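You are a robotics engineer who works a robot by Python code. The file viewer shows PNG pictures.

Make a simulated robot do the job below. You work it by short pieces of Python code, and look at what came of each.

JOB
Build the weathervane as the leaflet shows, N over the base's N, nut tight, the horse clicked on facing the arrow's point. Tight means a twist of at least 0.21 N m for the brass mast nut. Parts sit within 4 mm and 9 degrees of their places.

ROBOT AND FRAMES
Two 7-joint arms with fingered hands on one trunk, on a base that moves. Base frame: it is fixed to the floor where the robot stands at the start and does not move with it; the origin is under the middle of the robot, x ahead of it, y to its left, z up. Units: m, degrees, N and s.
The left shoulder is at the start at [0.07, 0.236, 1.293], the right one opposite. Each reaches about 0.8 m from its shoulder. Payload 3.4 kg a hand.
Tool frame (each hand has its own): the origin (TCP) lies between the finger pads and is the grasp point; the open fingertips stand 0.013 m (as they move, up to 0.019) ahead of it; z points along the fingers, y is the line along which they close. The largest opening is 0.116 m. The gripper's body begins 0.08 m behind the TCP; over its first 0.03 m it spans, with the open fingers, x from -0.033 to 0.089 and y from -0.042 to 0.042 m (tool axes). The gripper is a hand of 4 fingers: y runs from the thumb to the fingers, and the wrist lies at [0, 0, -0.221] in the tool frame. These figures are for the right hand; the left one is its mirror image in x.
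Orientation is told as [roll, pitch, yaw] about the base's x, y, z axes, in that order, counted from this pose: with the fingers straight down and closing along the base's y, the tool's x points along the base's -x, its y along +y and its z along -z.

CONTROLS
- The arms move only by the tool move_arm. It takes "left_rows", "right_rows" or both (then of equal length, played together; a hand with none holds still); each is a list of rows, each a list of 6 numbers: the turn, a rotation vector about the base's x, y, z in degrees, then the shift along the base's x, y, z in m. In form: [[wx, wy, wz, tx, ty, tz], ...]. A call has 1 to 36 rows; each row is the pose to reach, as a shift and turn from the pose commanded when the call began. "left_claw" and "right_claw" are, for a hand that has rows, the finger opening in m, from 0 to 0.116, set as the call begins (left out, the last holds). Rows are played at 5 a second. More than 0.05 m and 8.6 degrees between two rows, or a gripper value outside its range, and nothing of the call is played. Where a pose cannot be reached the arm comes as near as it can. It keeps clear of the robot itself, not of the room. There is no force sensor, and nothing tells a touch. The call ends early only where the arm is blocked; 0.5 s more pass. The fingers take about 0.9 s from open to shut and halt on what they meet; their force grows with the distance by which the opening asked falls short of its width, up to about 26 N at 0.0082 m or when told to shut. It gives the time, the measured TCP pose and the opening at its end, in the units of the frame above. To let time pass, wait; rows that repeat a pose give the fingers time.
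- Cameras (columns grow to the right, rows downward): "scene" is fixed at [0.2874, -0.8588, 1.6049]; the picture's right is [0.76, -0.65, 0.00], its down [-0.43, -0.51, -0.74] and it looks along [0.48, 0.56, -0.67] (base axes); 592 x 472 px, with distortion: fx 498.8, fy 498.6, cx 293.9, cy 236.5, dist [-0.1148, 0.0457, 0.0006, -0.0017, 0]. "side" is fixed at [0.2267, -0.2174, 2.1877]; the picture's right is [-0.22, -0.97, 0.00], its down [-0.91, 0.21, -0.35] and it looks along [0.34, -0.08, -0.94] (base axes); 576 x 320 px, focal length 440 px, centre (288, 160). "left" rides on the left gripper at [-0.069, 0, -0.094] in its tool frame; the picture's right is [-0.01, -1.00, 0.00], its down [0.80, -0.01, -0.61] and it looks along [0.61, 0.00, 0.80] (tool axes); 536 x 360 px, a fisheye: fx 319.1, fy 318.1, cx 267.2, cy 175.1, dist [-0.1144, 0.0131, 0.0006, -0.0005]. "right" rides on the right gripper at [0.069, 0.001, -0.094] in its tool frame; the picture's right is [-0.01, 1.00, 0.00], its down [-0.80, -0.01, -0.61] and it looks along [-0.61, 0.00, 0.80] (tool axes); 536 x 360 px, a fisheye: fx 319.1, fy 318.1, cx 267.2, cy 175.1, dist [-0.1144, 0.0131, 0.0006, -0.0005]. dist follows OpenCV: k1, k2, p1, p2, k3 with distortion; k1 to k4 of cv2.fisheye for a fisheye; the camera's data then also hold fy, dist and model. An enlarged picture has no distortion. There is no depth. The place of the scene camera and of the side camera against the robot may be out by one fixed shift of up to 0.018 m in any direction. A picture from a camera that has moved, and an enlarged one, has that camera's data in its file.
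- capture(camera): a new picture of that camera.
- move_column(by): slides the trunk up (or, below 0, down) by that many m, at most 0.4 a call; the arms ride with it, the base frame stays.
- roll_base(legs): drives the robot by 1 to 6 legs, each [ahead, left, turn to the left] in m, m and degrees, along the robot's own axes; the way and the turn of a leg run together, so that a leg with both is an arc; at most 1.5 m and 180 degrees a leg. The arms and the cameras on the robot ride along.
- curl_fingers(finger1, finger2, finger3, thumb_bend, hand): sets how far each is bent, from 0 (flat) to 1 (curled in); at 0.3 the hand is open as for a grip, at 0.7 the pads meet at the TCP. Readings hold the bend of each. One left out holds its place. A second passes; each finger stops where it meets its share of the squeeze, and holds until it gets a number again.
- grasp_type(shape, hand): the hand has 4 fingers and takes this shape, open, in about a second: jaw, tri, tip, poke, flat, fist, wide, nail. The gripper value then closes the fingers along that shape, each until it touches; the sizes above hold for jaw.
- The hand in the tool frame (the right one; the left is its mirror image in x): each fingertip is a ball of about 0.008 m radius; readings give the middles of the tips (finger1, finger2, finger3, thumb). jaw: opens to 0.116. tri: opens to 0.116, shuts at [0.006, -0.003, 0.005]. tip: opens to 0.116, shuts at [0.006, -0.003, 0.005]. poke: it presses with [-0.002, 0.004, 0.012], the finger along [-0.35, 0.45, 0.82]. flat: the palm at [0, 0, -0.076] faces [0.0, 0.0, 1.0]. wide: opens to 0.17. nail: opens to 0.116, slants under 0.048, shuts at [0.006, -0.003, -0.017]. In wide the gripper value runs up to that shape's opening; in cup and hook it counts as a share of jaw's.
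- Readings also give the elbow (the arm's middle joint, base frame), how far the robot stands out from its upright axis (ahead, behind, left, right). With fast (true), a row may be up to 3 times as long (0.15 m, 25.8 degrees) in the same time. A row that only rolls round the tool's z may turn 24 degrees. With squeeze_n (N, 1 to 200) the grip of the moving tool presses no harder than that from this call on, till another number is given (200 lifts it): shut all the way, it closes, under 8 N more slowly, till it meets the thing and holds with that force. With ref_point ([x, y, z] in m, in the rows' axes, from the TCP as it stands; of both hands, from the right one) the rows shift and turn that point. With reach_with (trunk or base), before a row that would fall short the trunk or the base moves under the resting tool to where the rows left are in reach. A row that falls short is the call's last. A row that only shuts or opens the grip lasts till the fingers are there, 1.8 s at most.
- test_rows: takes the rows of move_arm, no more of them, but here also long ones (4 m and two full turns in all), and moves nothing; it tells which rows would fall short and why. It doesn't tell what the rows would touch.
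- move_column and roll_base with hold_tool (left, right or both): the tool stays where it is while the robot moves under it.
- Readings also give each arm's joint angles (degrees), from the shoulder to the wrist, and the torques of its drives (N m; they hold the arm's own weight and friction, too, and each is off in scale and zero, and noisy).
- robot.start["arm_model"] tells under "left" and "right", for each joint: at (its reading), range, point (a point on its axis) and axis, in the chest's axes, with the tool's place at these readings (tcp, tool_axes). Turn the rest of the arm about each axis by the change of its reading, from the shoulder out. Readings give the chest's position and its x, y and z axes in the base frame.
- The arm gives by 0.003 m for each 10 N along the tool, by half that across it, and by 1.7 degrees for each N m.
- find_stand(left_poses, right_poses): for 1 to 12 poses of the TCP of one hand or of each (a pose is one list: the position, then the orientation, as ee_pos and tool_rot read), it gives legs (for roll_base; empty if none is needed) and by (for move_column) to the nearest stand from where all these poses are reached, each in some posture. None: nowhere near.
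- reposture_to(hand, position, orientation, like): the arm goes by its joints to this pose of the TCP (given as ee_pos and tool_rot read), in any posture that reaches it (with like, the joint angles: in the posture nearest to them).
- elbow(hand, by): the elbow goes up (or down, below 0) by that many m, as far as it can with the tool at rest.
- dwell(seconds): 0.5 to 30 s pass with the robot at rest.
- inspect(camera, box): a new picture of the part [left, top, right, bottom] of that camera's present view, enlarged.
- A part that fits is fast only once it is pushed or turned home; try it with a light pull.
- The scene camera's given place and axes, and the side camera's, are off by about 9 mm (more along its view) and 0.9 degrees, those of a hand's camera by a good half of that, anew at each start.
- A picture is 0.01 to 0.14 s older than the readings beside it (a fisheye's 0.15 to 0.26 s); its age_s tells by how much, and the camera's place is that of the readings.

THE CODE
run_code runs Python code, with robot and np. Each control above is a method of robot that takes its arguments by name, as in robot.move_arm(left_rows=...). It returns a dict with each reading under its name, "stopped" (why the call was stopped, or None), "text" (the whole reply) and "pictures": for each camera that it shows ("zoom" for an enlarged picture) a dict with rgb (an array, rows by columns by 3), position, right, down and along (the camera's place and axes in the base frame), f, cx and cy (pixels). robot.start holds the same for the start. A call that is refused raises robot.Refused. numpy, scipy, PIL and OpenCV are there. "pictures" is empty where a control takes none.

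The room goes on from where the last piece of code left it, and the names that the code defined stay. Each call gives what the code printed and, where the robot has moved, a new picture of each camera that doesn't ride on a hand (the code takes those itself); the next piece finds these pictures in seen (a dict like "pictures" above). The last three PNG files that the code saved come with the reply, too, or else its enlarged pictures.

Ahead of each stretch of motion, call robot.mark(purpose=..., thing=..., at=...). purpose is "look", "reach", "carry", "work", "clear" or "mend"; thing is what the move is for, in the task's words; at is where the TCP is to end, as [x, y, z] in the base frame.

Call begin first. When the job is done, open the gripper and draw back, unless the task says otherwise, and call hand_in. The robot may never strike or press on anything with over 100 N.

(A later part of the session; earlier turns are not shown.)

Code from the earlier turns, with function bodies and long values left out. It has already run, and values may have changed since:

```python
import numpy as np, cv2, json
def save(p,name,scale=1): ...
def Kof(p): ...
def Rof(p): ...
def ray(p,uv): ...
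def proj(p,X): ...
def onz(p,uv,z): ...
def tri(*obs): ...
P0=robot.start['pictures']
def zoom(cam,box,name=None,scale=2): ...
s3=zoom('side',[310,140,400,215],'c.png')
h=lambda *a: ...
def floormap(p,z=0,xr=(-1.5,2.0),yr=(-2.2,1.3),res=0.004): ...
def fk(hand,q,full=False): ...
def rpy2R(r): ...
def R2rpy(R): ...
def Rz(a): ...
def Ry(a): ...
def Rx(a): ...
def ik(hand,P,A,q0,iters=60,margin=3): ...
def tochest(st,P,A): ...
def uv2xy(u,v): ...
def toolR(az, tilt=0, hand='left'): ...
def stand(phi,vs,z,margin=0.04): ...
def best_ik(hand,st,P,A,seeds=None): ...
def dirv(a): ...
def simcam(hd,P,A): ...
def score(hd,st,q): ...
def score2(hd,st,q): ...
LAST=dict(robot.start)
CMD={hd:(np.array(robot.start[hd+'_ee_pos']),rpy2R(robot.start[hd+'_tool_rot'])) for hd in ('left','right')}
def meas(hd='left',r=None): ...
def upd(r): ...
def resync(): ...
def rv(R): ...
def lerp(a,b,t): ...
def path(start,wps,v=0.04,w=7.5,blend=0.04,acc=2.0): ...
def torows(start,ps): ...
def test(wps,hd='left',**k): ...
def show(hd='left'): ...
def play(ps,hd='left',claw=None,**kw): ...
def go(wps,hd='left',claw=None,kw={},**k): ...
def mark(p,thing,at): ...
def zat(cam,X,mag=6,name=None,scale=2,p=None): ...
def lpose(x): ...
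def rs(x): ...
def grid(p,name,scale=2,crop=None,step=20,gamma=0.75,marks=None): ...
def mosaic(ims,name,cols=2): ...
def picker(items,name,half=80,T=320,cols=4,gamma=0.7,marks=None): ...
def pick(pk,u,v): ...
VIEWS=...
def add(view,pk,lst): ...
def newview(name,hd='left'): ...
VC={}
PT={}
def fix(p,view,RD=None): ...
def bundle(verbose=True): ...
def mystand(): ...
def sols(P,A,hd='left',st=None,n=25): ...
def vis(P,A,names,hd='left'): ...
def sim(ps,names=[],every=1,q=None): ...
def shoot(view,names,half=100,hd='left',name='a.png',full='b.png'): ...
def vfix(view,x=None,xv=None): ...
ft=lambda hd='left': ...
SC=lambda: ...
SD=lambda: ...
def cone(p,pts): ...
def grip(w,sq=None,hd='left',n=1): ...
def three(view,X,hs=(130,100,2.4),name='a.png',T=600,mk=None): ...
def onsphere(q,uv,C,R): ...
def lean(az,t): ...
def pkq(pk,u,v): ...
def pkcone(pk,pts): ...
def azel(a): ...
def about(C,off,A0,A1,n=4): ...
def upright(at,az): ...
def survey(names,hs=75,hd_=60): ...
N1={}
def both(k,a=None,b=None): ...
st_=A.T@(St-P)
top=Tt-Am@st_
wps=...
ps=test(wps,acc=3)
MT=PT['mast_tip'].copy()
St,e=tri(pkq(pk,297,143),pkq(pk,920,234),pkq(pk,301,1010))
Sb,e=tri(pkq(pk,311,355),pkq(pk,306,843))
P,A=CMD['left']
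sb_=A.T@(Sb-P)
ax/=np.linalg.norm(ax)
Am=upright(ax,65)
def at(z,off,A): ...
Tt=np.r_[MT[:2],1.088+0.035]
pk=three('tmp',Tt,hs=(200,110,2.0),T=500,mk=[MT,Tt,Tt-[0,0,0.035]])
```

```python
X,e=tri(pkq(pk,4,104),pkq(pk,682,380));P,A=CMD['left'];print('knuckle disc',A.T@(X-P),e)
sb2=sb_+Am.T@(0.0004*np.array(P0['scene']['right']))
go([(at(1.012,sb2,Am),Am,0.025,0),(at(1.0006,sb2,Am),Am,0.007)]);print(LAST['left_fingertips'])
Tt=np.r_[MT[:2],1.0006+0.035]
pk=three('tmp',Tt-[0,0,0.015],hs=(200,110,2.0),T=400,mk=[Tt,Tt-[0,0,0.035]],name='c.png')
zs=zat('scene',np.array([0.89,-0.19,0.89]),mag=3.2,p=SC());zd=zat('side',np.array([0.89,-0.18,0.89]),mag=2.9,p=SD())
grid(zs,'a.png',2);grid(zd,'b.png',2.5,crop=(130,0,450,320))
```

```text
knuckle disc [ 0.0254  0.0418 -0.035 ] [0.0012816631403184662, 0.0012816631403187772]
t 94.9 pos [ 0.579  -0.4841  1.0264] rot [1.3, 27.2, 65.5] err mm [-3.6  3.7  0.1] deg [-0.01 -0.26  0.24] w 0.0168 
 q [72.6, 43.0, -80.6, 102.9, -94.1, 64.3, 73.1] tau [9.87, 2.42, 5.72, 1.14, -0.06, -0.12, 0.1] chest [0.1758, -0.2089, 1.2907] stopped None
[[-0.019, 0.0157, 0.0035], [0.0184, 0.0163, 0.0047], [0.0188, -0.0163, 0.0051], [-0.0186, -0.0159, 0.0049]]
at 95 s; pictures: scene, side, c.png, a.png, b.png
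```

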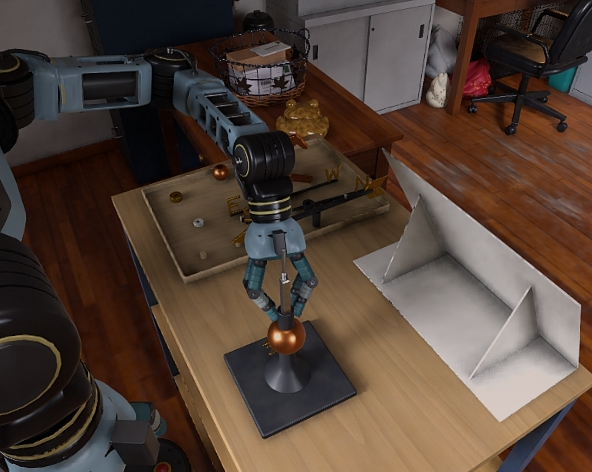

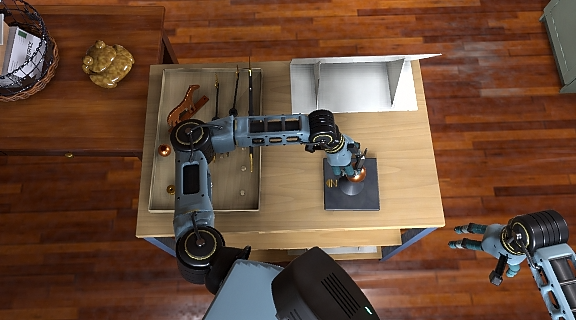

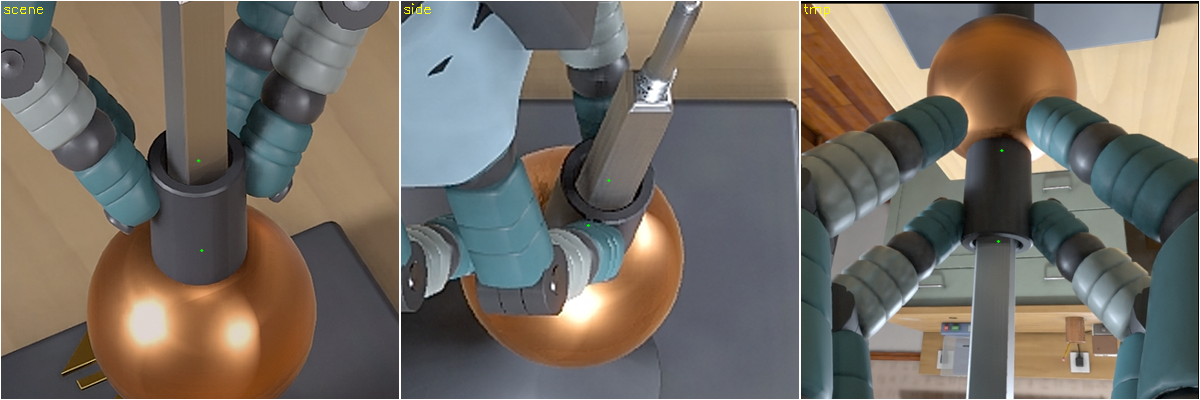

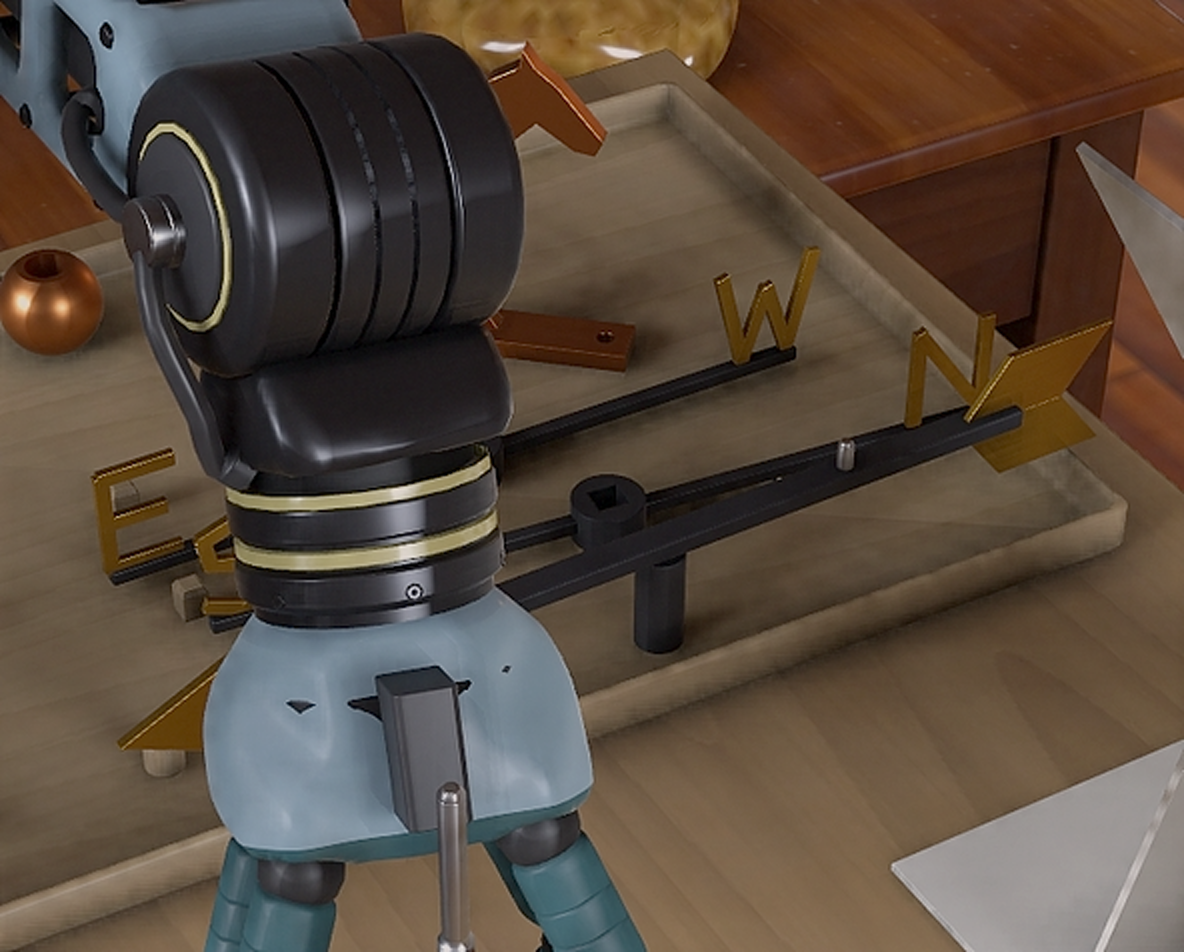

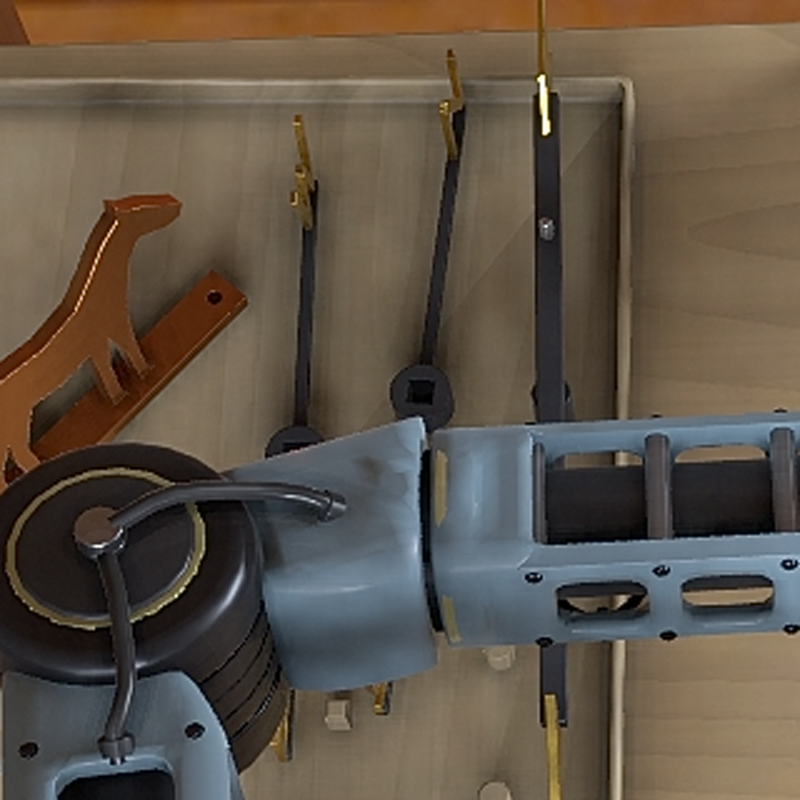

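```python
qs=fix(zs,'scene');qd=fix(zd,'side');sdp=lambda u,v:np.array([130+u/2.5,v/2.5])
NS=N1['NShub'].copy();EW=N1['EWhub'].copy()
Sx=onz(qs,h(213,620),0.874);Ex=onz(qs,h(112,574),0.874);Wx=onz(qs,h(794,349),0.874);Nx=onz(qd,sdp(459,112),0.874);Wx2=onz(qd,sdp(311,184),0.874)
for k,a_,b_ in [('NS',NS,Sx),('NS',Nx,NS),('NS',Nx,Sx),('EW',Wx,Ex),('EW',Wx2,EW),('EW',EW,Ex)]: print(k,azel(a_-b_),np.linalg.norm((a_-b_)[:2]))
ad=N1['apin2']-N1['apin1'];print('arrow',azel(ad),np.linalg.norm(ad));ad/=np.linalg.norm(ad);an=np.array([-ad[1],ad[0],0])
dNS=dirv(-19.5)
for s in(-0.03,-0.019,0,0.019,0.03): print(s,(NS+s*dNS-N1['apin1'])@an)
print('shaft end',tri((qs,h(1019,409)),(qd,sdp(545,94))),'width',np.linalg.norm(onz(qd,sdp(535,300),0.912)-onz(qd,sdp(561,300),0.912)))
print('N top',tri((qs,h(986,316)),(qd,sdp(450,52))),'mast az',azel(PT['sq_bot_d']-PT['sq_bot_c']))
qq=fix(s3,'side');c=onz(qq,[h(309,156),h(757,157),h(785,592),h(380,592)],0.872);print(azel(c[0]-c[1]),azel(c[3]-c[2]))
```

```text
NS (343.5, 1.9) 0.15320154783864265
NS (342.5, -2.0) 0.14912297090768975
NS (343.0, 0.0) 0.3023127842550032
EW (347.5, 0.0) 0.28650028636408614
EW (347.4, -1.8) 0.14109513935704007
EW (349.0, 1.8) 0.14396310917324723
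arrow (349.3, -0.1) 0.15188000981606883
-0.03 0.06567710543961697
-0.019 0.06398512475646513
0 0.06106261266738467
0.019 0.0581401005783042
0.03 0.05644811989515236
shaft end (array([ 1.0205, -0.2765,  0.9056]), [0.0006186521942628068, 0.000618652194263013]) width 0.011642161473389605
N top (array([ 1.0448, -0.2374,  0.9155]), [0.0005937851335414949, 0.0005937851335411654]) mast az (78.0, -1.1)
(76.8, 0.0) (76.9, 0.0)
at 95 s; pictures: none, as the robot has not moved
```

```python
P,A=CMD['left']
mark('clear','sleeve',P+[0.02,0.045,0.02])
r=upd(robot.grasp_type(shape='jaw',hand='left'))
An=toolR(-17,0);nL=dirv(73);ZF=0.8625
Gn=np.r_[NS[:2],ZF+0.0087+0.005]+0.005*nL
hov=Gn+[0,0,0.055]
wps=[(P+[0.022,0.05,0.022],A,0.03,0.03),(np.array([0.80,-0.27,1.02]),toolR(10,5),0.045,0.1),(hov,An,0.04)]
ps=test(wps+[(Gn,An)]);ps=path(CMD['left'],wps)
mark('reach','N-S bar',Gn)
play(ps,claw=0.022,squeeze_n=200) if False else None
sim(ps,every=3)
```

```text
17 rows: every row is in reach
left fingertips at the last pose, as now bent (base frame): [[0.931, -0.13, 0.87], [0.895, -0.119, 0.87], [0.859, -0.237, 0.87], [0.894, -0.25, 0.87]]
0 [ 0.5852 -0.4817  1.029 ] [ 73.  43. -80. 100. -93.  65.  71.] 0.0 
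3 [ 0.634  -0.4125  1.044 ] [ 74.  54. -79. 103. -85.  71.  53.] 0.0 
6 [ 0.7049 -0.3516  1.0338] [ 77.  57. -81.  92. -83.  81.  21.] 0.0 
9 [ 0.7765 -0.2903  1.0184] [ 80.  58. -86.  81. -86.  85. -10.] 0.0 
12 [ 0.8508 -0.2269  0.9742] [ 78.  58. -89.  67. -90.  80. -44.] 0.0 
15 [ 0.8984 -0.1864  0.9312] [ 72.  53. -88.  49. -90.  74. -71.] 0.0
at 96 s; pictures: scene, side
```

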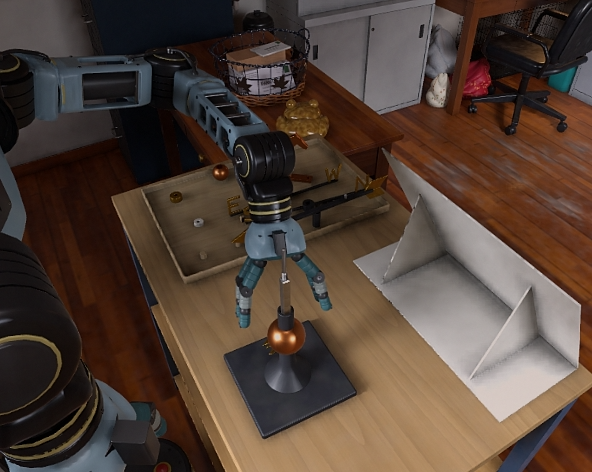

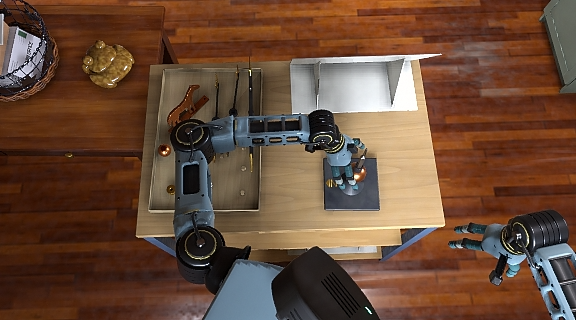

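```python
play(ps,claw=0.06,squeeze_n=200)
PT['NS2']=NS;PT['EW2']=EW
pk=shoot('L9',[('NS2',NS,240),('EW2',EW,240),('apin1b',N1['apin1'],150),('Send',Sx,200)])
```

```text
t 100.4 pos [ 0.8958 -0.1836  0.9301] rot [-0.1, 0.0, -17.1] err mm [-2.6  2.8 -1.1] deg [-0.1   0.03 -0.1 ] w 0.0592 
 q [69.6, 56.7, -82.8, 54.2, -93.1, 75.3, -68.7] tau [11.01, 4.41, 4.45, 0.47, -0.12, 0.04, 0.15] chest [0.1754, -0.2087, 1.2896] stopped None
at 100 s; pictures: scene, side, b.png, a.png
```

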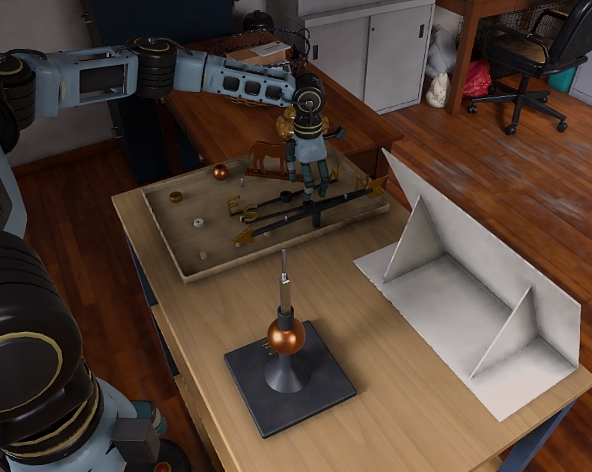

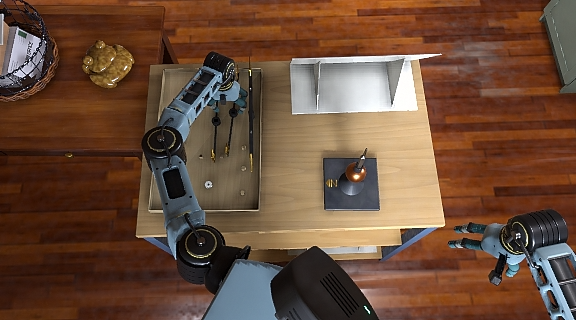

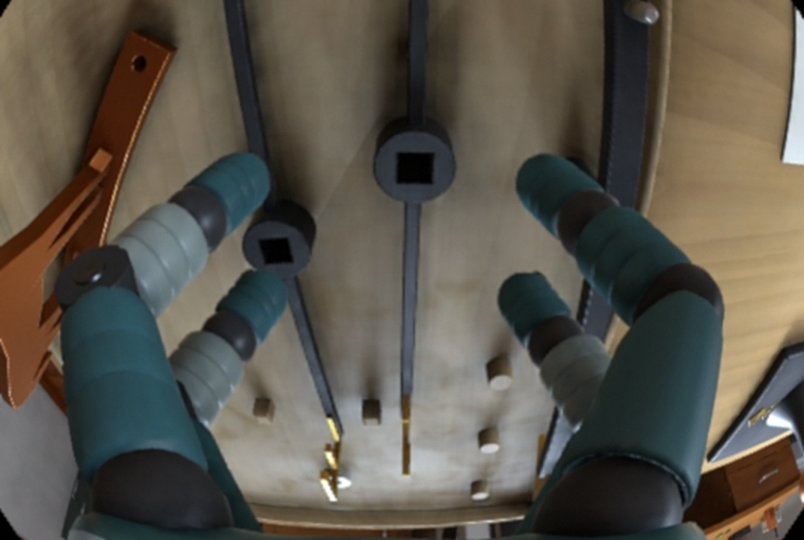

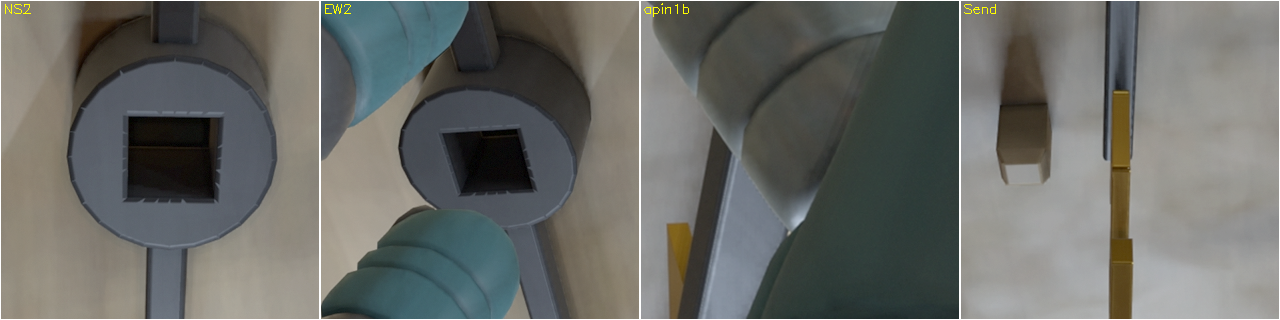

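```python
def pkv(pk,u,v,view): lab,p,uv=pick(pk,u,v);return fix(p,view),uv
hub=onz(*pkv(pk,172,158,'L9'),NS[2]);b1=onz(*pkv(pk,175,10,'L9'),0.874);b2=onz(*pkv(pk,1120,20,'L9'),0.874);b3=onz(*pkv(pk,166,310,'L9'),0.874)
print(hub,hub-NS,azel(b1-b2),azel(b1-b3),azel(hub-b2));print('EW',onz(*pkv(pk,489,160,'L9'),EW[2])-EW)
c=[onz(*pkv(pk,*x,'L9'),NS[2]) for x in[(127,115),(223,117),(218,198),(127,198),(68,155),(277,158),(147,280),(186,280)]];print('hole',np.linalg.norm(c[0]-c[1]),np.linalg.norm(c[1]-c[2]),'hub',np.linalg.norm(c[4]-c[5]),'bar',np.linalg.norm(c[6]-c[7]))
azb=azel(b1-b2)[0]-360;An=toolR(azb,0);nL=dirv(azb+90)
Gn=np.r_[hub[:2],ZF+0.0087+0.005+0.0005]+0.005*nL
ps=[CMD['left']]+path(CMD['left'],[(Gn+[0,0,0.03],An,0.012,0.008),(Gn,An,0.008)])
mark('reach','N-S bar',Gn)
play(ps,claw=0.022);print(LAST['left_fingertips'])
pk=three('L10',hub,hs=(230,110,1.9),T=600,mk=[hub])
```

```text
[ 0.8968 -0.1929  0.8791] [-0.0001 -0.0017  0.    ] (342.5, 0.0) (342.9, 0.0) (342.5, 2.7)
EW [-0.0004 -0.0014  0.    ]
hole 0.012565383950424164 0.011787166672779032 hub 0.027962974134191392 bar 0.0055994944603427275
t 103.4 pos [ 0.8942 -0.1853  0.8791] rot [-0.2, -0.2, -17.4] err mm [-4.1  2.8  2.4] deg [-0.25 -0.13  0.1 ] w 0.022 
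 q [64.4, 50.9, -82.8, 45.0, -92.1, 69.2, -72.8] tau [8.17, 3.46, 2.48, 0.28, 0.16, 0.11, 0.14] chest [0.1766, -0.207, 1.2889] stopped None
[[-0.0185, 0.019, 0.0053], [0.0191, 0.019, 0.0049], [0.0183, -0.0185, 0.0042], [-0.0191, -0.0188, 0.0054]]
at 103 s; pictures: scene, side, a.png
```

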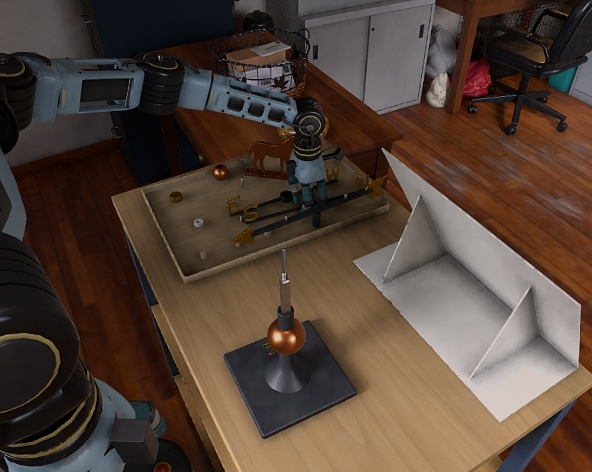

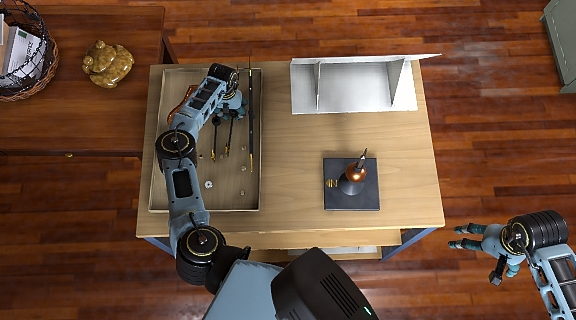

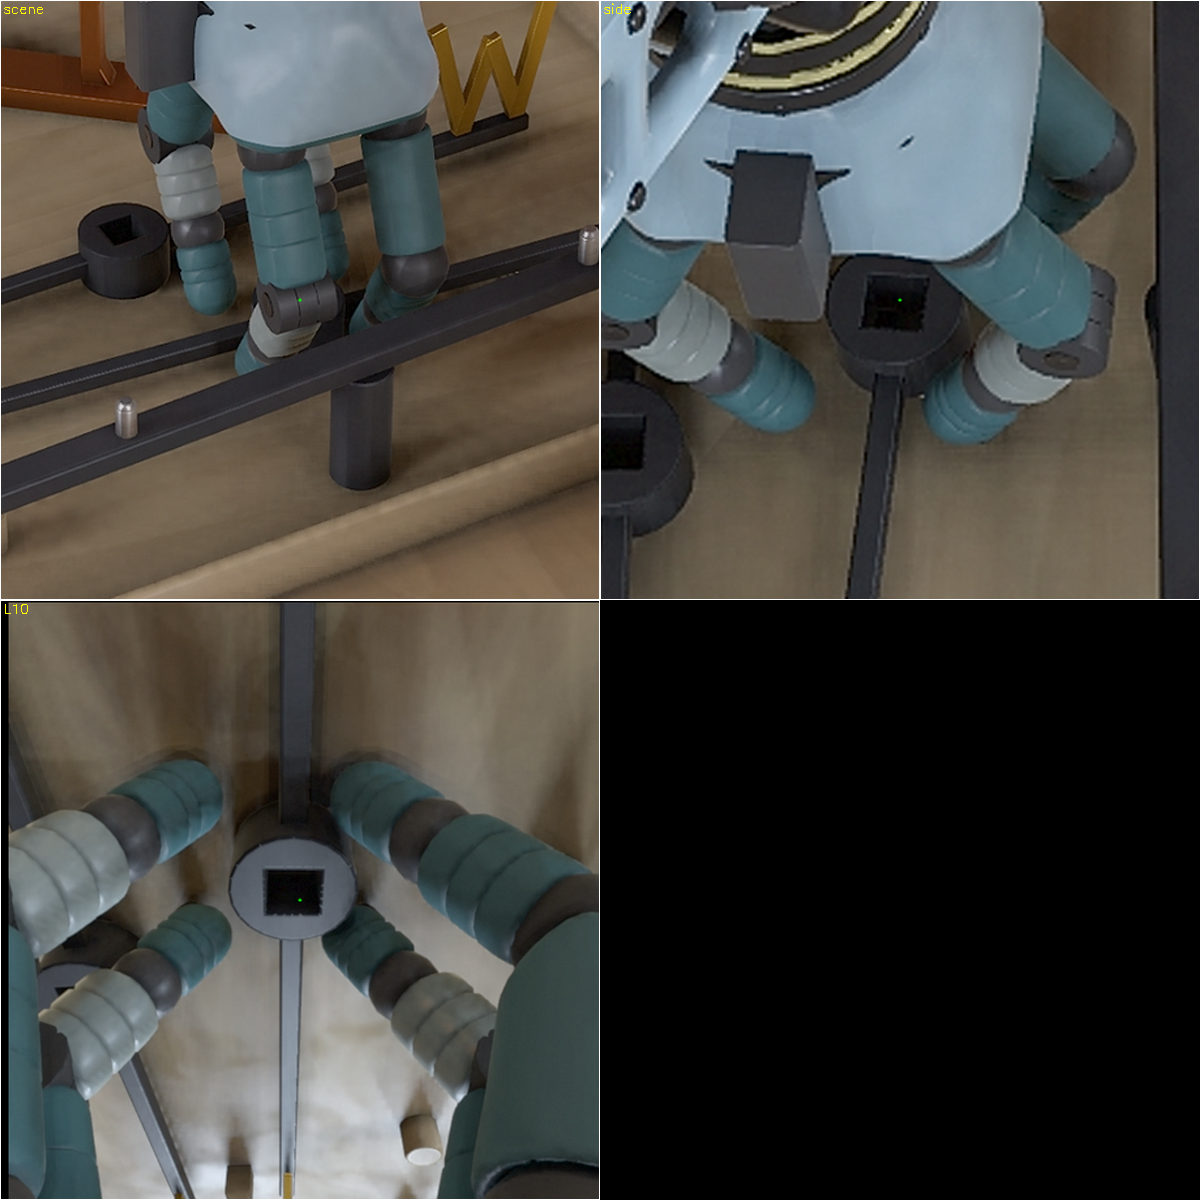

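```python
X,e=tri(pkq(pk,209,288),pkq(pk,776,393));print('finger2 tip',X,e,CMD['left'][1].T@(X-CMD['left'][0]))
X2,e=tri(pkq(pk,896,302),pkq(pk,293,892));print('hub by side+hand',X2,e, onz(*pkq(pk,896,302),NS[2]))
z=zat('scene',np.array([0.86,-0.15,0.87]),p=SC());grid(z,'a.png',3,crop=(130,110,480,380),gamma=0.55)
pf=fix(VIEWS['L10']['pic'],'L10');zl=zat('left',hub-0.019*dirv(azb)+0.01*nL-[0,0,0.008],mag=4.5,p=pf);grid(zl,'b.png',1.5)
```

```text
finger2 tip [ 0.8853 -0.1646  0.8728] [4.672235055998109e-06, 4.672235056202093e-06] [0.0195 0.0185 0.0039]
hub by side+hand [ 0.8977 -0.1917  0.8769] [0.0001375055978077783, 0.00013750559780778654] [ 0.8965 -0.1919  0.8791]
at 103 s; pictures: a.png, b.png
```

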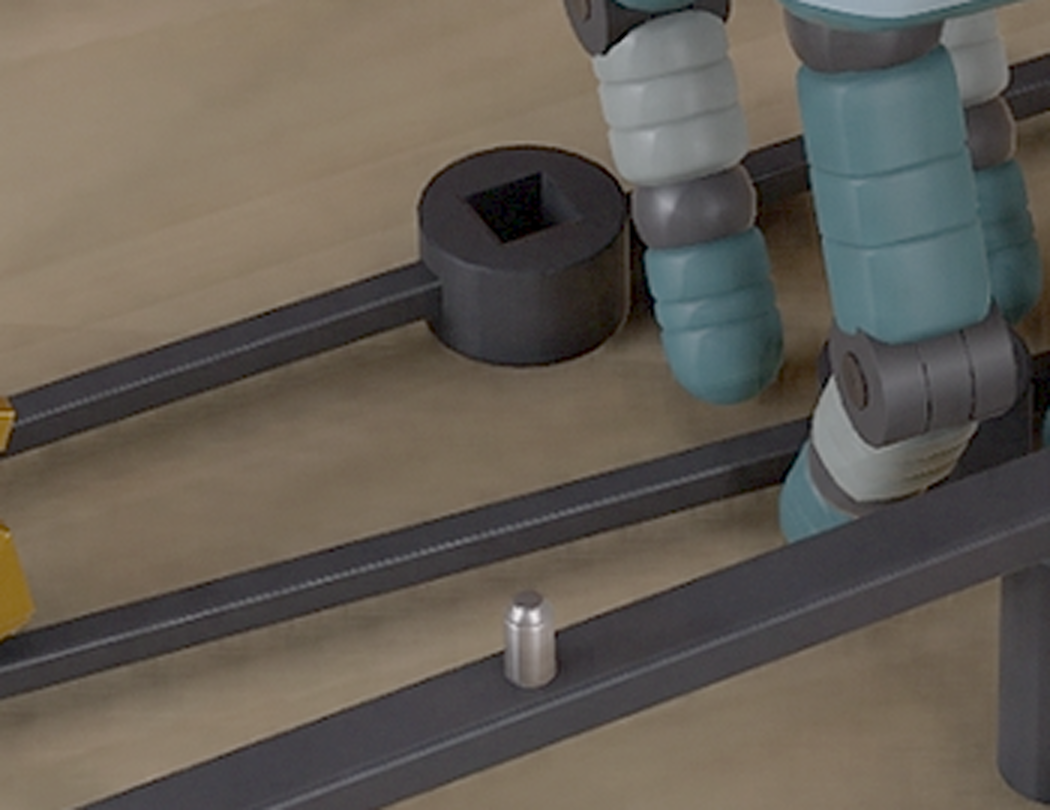

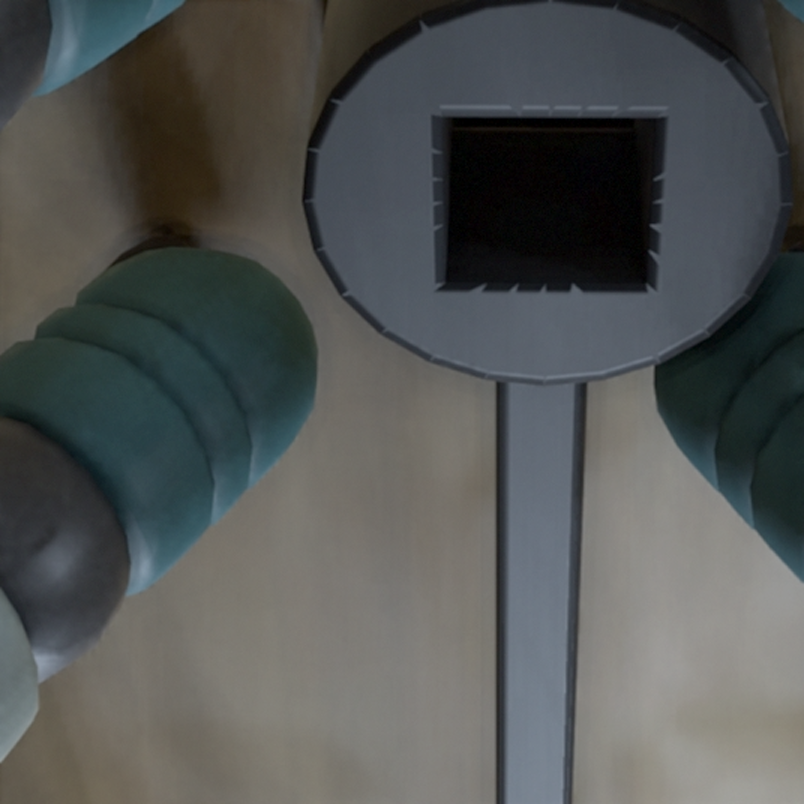

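```python
P,A=CMD['left']
play([(P+[0,0,0.001],A)]*3,claw=0.0);print(LAST['left_fingertips'])
mark('carry','N-S bar',P+[0,0,0.014])
go([(P+[0,0,0.014]+0.002*nL,A)],v=0.006);print(LAST['left_fingertips'])
P,A=CMD['left'];hb=P+[0,0,0.0005]
pk=three('g10',hb,hs=(230,110,1.9),T=600,mk=[hb])
z=zat('scene',hb,mag=3,p=SC());grid(z,'b.png',1.6)
```

```text
t 104.6 pos [ 0.8958 -0.1866  0.8796] rot [-0.4, -0.2, -17.5] err mm [-2.5  1.5  1.9] deg [-0.44 -0.07 -0.  ] w 0.0013 
 q [64.4, 50.9, -82.8, 45.1, -92.0, 69.2, -72.8] tau [8.72, 5.2, 2.28, -0.3, -0.34, 0.19, 0.07] chest [0.1749, -0.2087, 1.2891] stopped None
[[-0.019, 0.0096, 0.0061], [0.019, 0.0095, 0.0054], [0.0182, -0.0107, 0.0052], [-0.0191, -0.0092, 0.0046]]
t 106.0 pos [ 0.8953 -0.1837  0.8916] rot [-0.4, 0.0, -17.4] err mm [-3.6  2.5  0.9] deg [-0.38  0.12  0.1 ] w 0.0024 
 q [65.5, 52.8, -82.7, 47.9, -92.4, 70.6, -71.8] tau [11.81, 4.74, 4.39, -0.01, -0.02, 0.11, 0.07] chest [0.177, -0.2073, 1.2883] stopped None
[[-0.0184, 0.0081, 0.0044], [0.0196, 0.0081, 0.0035], [0.0189, -0.0075, 0.004], [-0.0191, -0.0063, 0.0037]]
at 106 s; pictures: scene, side, a.png, b.png
```

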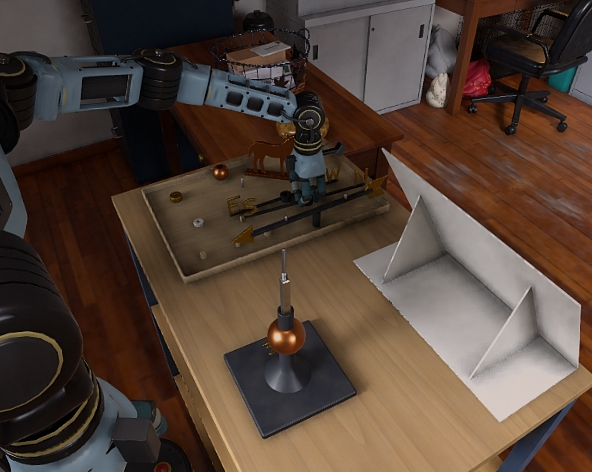

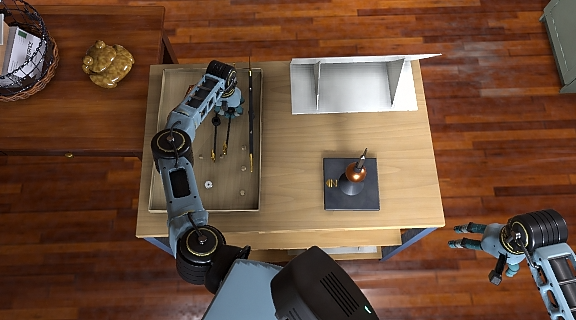

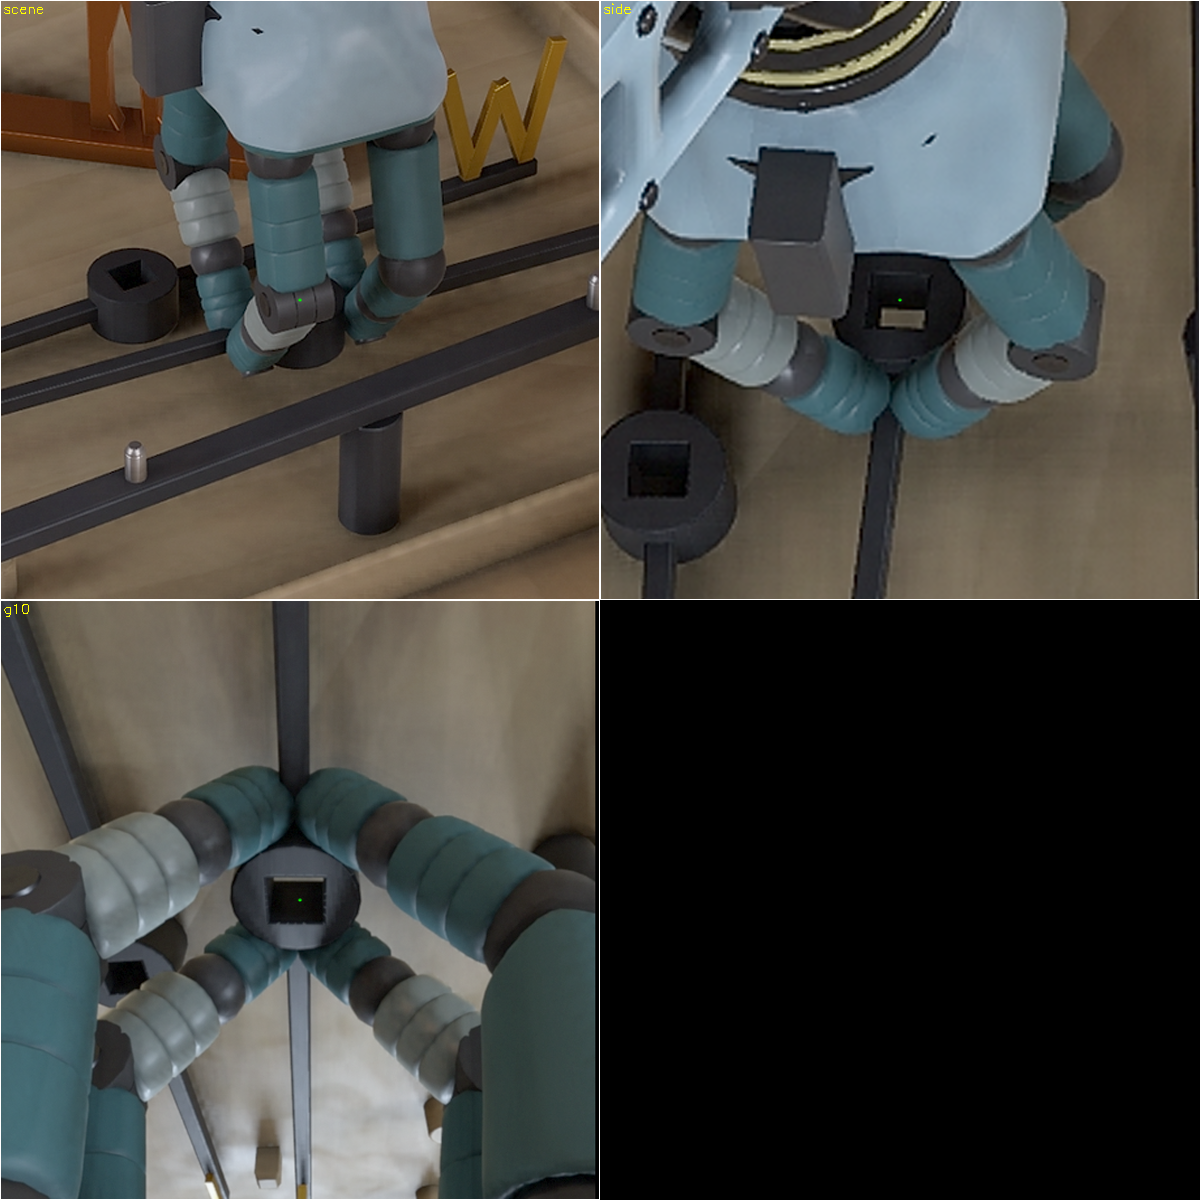

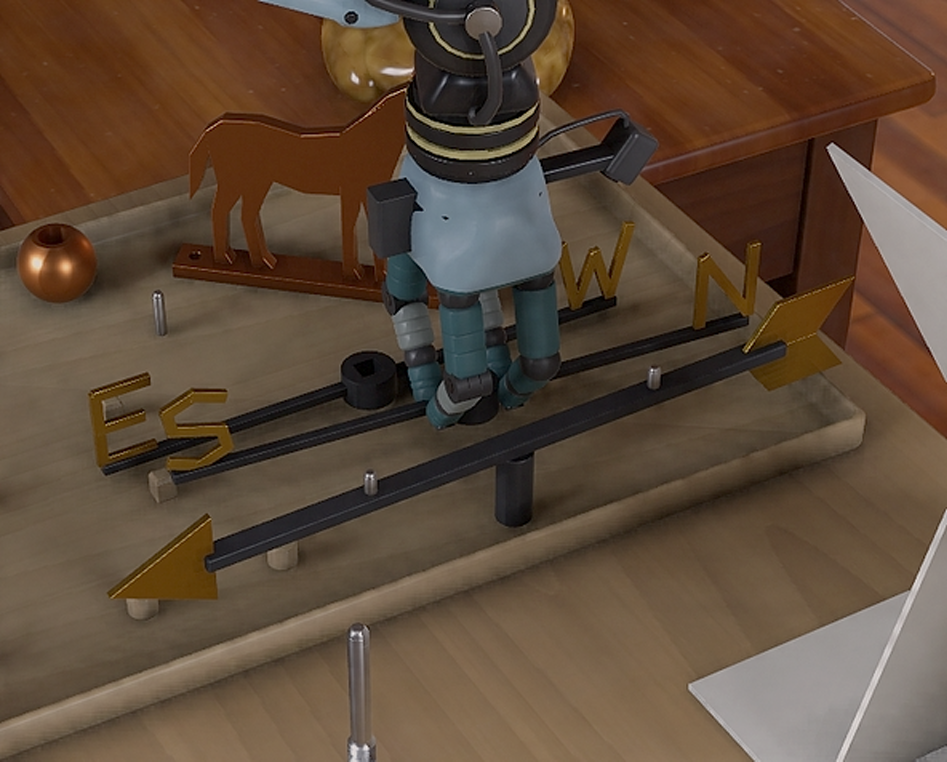

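```python
z0=zat('left',hb,mag=4,p=fix(VIEWS['g10']['pic'],'g10'))
P,A=CMD['left']
mark('carry','N-S bar',np.r_[MT[:2],1.19])
go([(P+[0,0,0.06],A)],v=0.02);print(LAST['left_fingertips'])
P,A=CMD['left'];hb=P+[0,0,0.0005];p=newview('g11');z1_=zat('left',hb,mag=4,p=fix(p,'g11'))
mosaic([grid(z0,None,1),grid(z1_,None,1)],'a.png')
```

```text
t 107.6 pos [ 0.8955 -0.1829  0.9506] rot [-0.4, -0.1, -17.4] err mm [-3.4  3.3 -0.1] deg [-0.41  0.02  0.1 ] w 0.0025 
 q [71.1, 58.6, -81.7, 57.0, -93.7, 77.6, -68.2] tau [11.53, 4.62, 5.11, 0.08, -0.06, 0.12, 0.07] chest [0.1769, -0.2073, 1.2883] stopped None
[[-0.0184, 0.0081, 0.0044], [0.0196, 0.0081, 0.0035], [0.0189, -0.0075, 0.004], [-0.0191, -0.0063, 0.0037]]
at 108 s; pictures: scene, side, a.png
```

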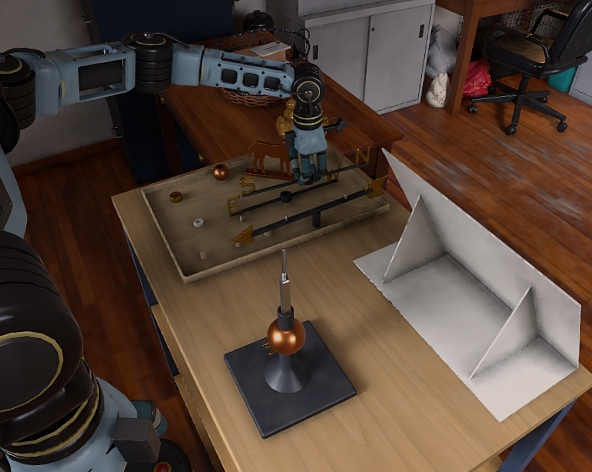

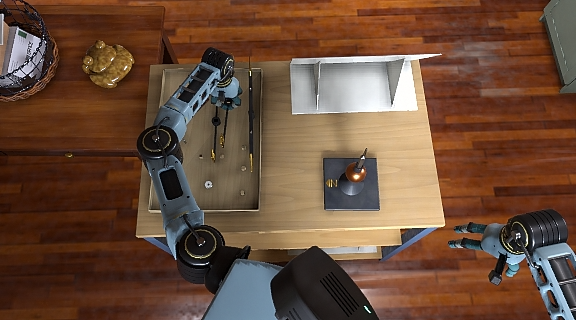

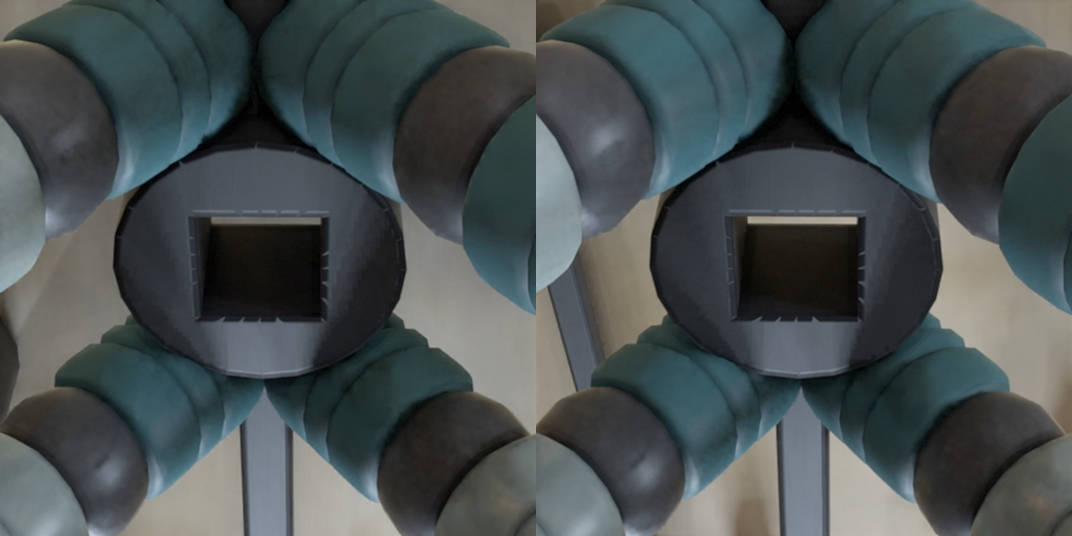

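```python
AZN=76.85
Am=toolR(AZN-0.8,0);top=np.r_[MT[:2],MT[2]+0.016+0.007]
P,A=CMD['left']
wps=[(np.array([0.84,-0.205,1.07]),toolR(-5,0),0.04,0.06),(np.array([0.69,-0.36,1.205]),toolR(55,0),0.04,0.08),(top+[0.012,0.018,0.014],toolR(AZN-2,0),0.035,0.02),(top,Am,0.015)]
ps=test(wps,acc=3);sim(ps,every=4)
play(ps);print(LAST['left_fingertips'])
pk=three('L11',top-[0,0,0.008],hs=(170,110,2.6),mk=[MT,top,top-[0,0,0.016]])
dN=dirv(AZN);it=[]
for cam,F,hf in(('scene',SC(),150),('side',SD(),90)):
    for s in(1,-1):
        X=top+s*0.135*dN+[0,0,0.012];z=zat(cam,X,p=F);it.append((cam,z,proj(fix(z,cam),X),hf))
pk2=picker(it,'b.png',T=500,cols=2)
```

```text
20 rows: every row is in reach
left fingertips at the last pose, as now bent (base frame): [[0.569, -0.482, 1.178], [0.56, -0.518, 1.178], [0.574, -0.522, 1.178], [0.583, -0.485, 1.178]]
0 [ 0.896  -0.1871  0.9566] [ 72.  56. -82.  54. -94.  79. -68.] 0.0 
4 [ 0.834  -0.2149  1.0697] [ 85.  66. -84.  81. -92.  92. -36.] 0.0 
8 [ 0.757  -0.2907  1.1447] [100.  59. -90.  92. -85.  99.  12.] 0.0 
12 [ 0.6727 -0.3824  1.1983] [113.  42. -98.  90. -73.  98.  57.] 0.0 
16 [ 0.5872 -0.4871  1.1936] [ 114.   19. -101.   79.  -67.   92.   83.] 0.0 
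19 [ 0.5751 -0.5048  1.1817] [ 113.   15. -102.   76.  -67.   90.   86.] 0.0 
t 112.8 pos [ 0.5715 -0.5028  1.1827] rot [-0.1, -0.1, 76.0] err mm [-3.6  2.   1. ] deg [ 0.07 -0.12 -0.05] w 0.0023 
 q [102.3, 18.2, -86.0, 80.6, -80.0, 99.6, 90.8] tau [12.79, 2.0, 6.17, -0.45, -0.05, 0.14, 0.09] chest [0.1758, -0.2097, 1.2899] stopped None
[[-0.0184, 0.0081, 0.0044], [0.0196, 0.0081, 0.0035], [0.0189, -0.0075, 0.004], [-0.0191, -0.0063, 0.0037]]
at 113 s; pictures: scene, side, a.png, b.png
```

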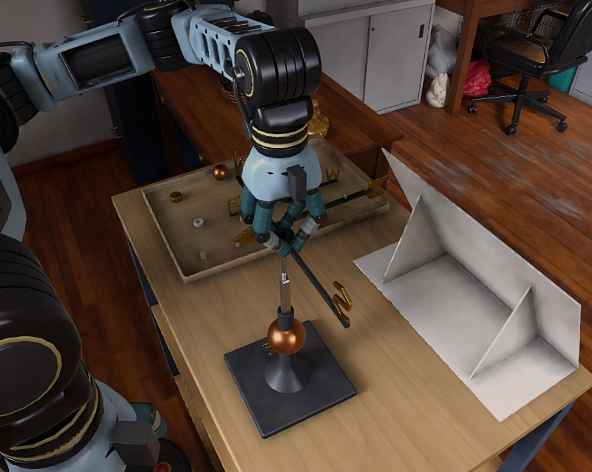

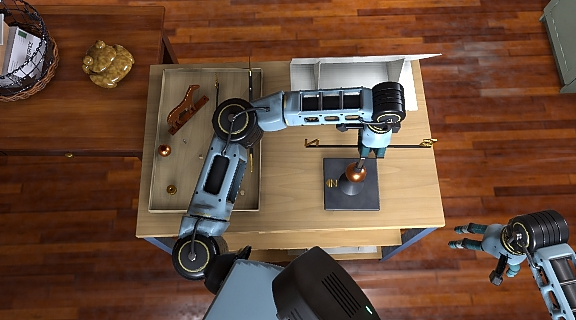

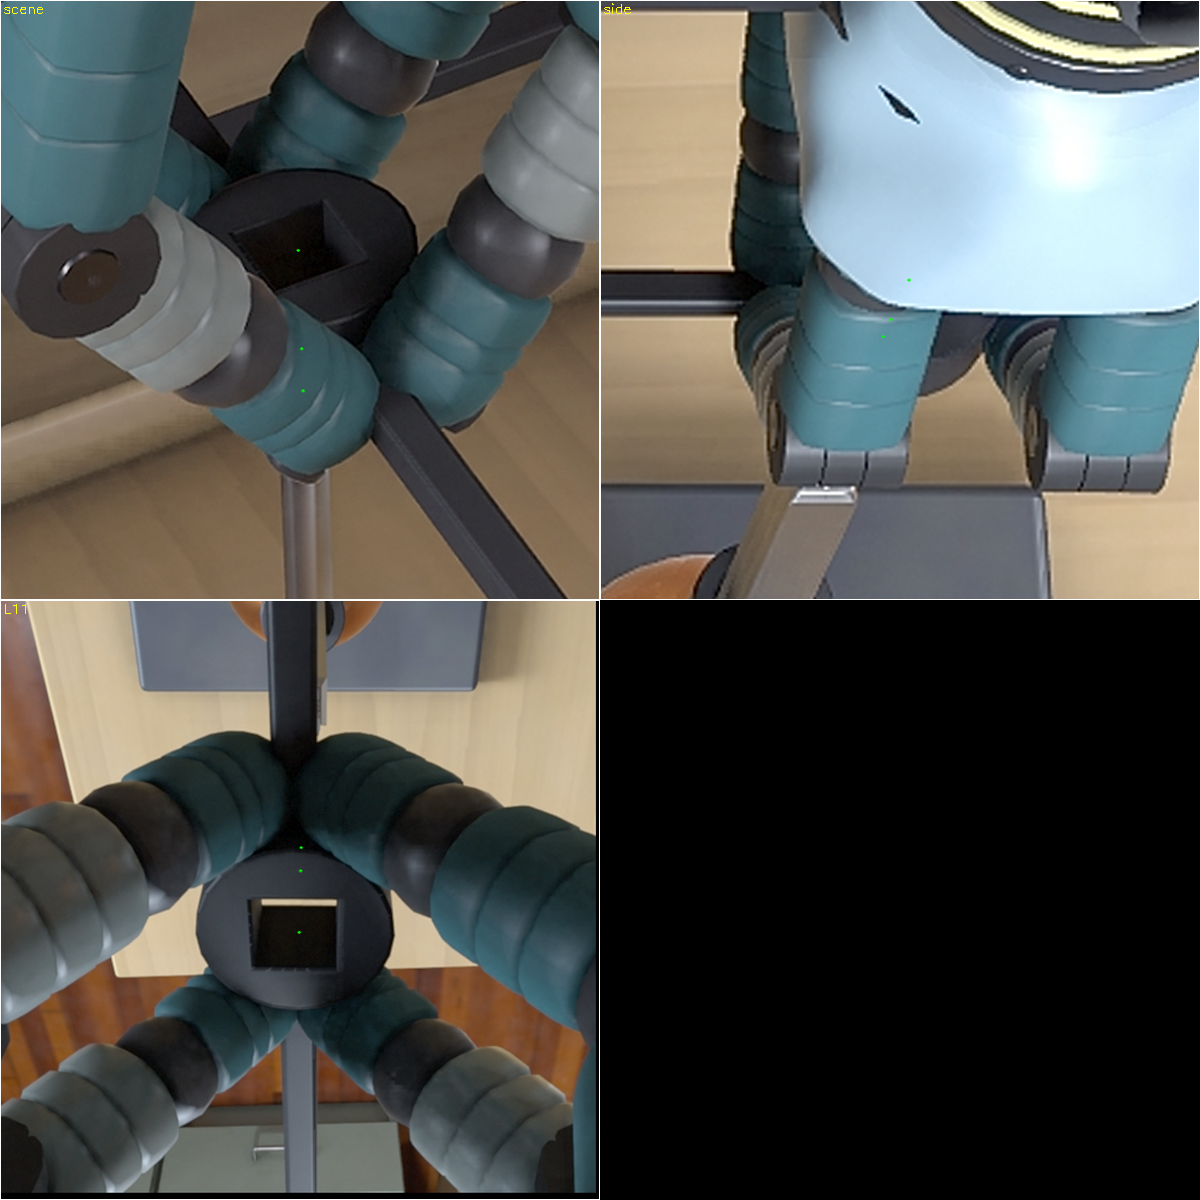

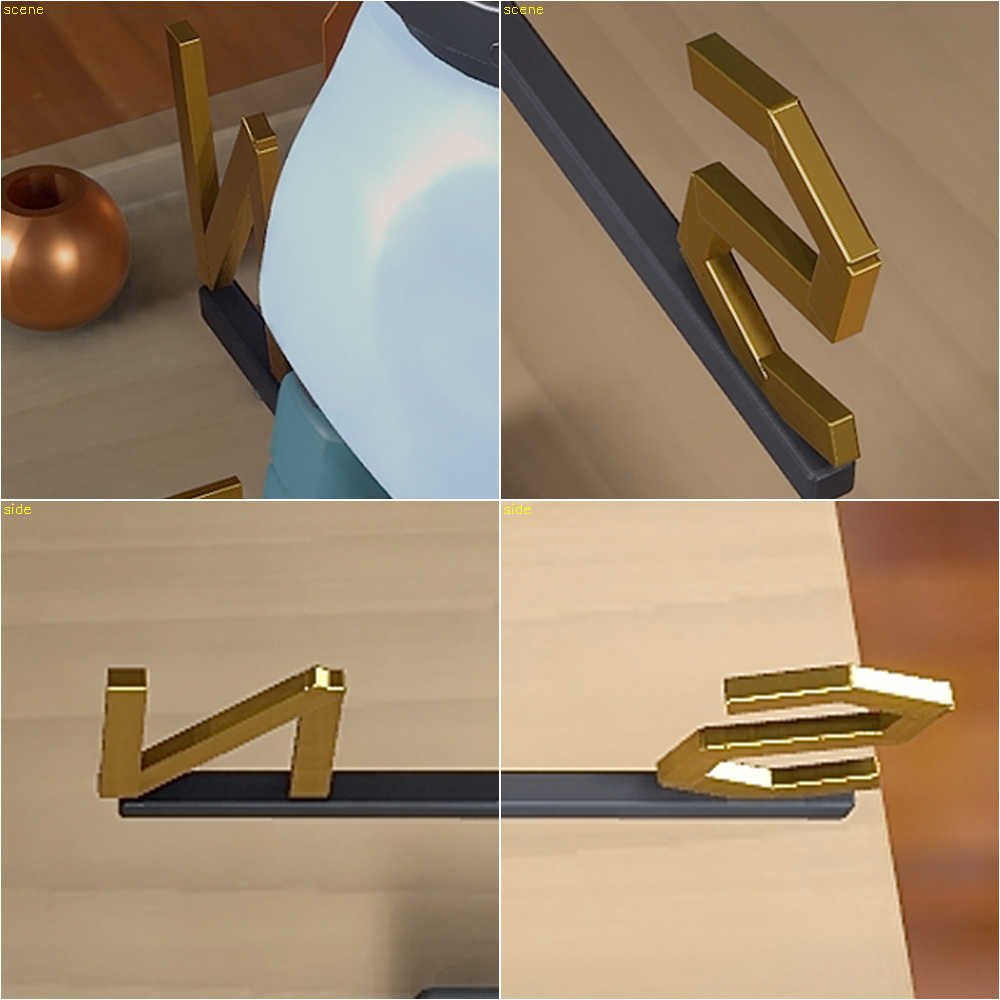

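```python
T2=lambda a,b,k=None:tri(pkq(k or pk2,*a),pkq(k or pk2,*b))
Ne,e1=T2((200,290),(120,802));Se,e2=T2((812,477),(853,802));Lt,e3=T2((166,26),(107,688));Lb,e4=T2((199,272),(99,797))
print(Ne,Se,e1,e2,azel(Ne-Se),np.linalg.norm(Ne-Se));up=Lt-Lb;print(up,e3,e4,np.degrees(np.arctan2(up@dirv(AZN-90),up[2])))
Hc,e=tri(pkq(pk,299,247.5),pkq(pk,295,934));print('hub top',Hc-MT,e,'by scene only',onz(*pkq(pk,299,247.5),Hc[2])-MT)
print('by ends',(Ne+Se)/2+0.003*dirv(AZN-90)-MT)
```

```text
[ 0.6085 -0.3551  1.1761] [ 0.5375 -0.6544  1.1787] [0.0003994780074992908, 0.0003994780074991569] [0.0004586259022140278, 0.00045862590221411846] (76.7, -0.5) 0.3075874638875051
[-0.0005  0.0005  0.0424] [0.00023214734756091734, 0.00023214734756086305] [4.684214682794106e-05, 4.6842146827819566e-05] -0.7996217178678838
hub top [-0.0003  0.      0.0235] [0.00035318468828701716, 0.0003531846882867686] by scene only [ 0.0001 -0.0001  0.0235]
by ends [ 0.0008 -0.0007  0.0187]
at 113 s; pictures: none, as the robot has not moved
```

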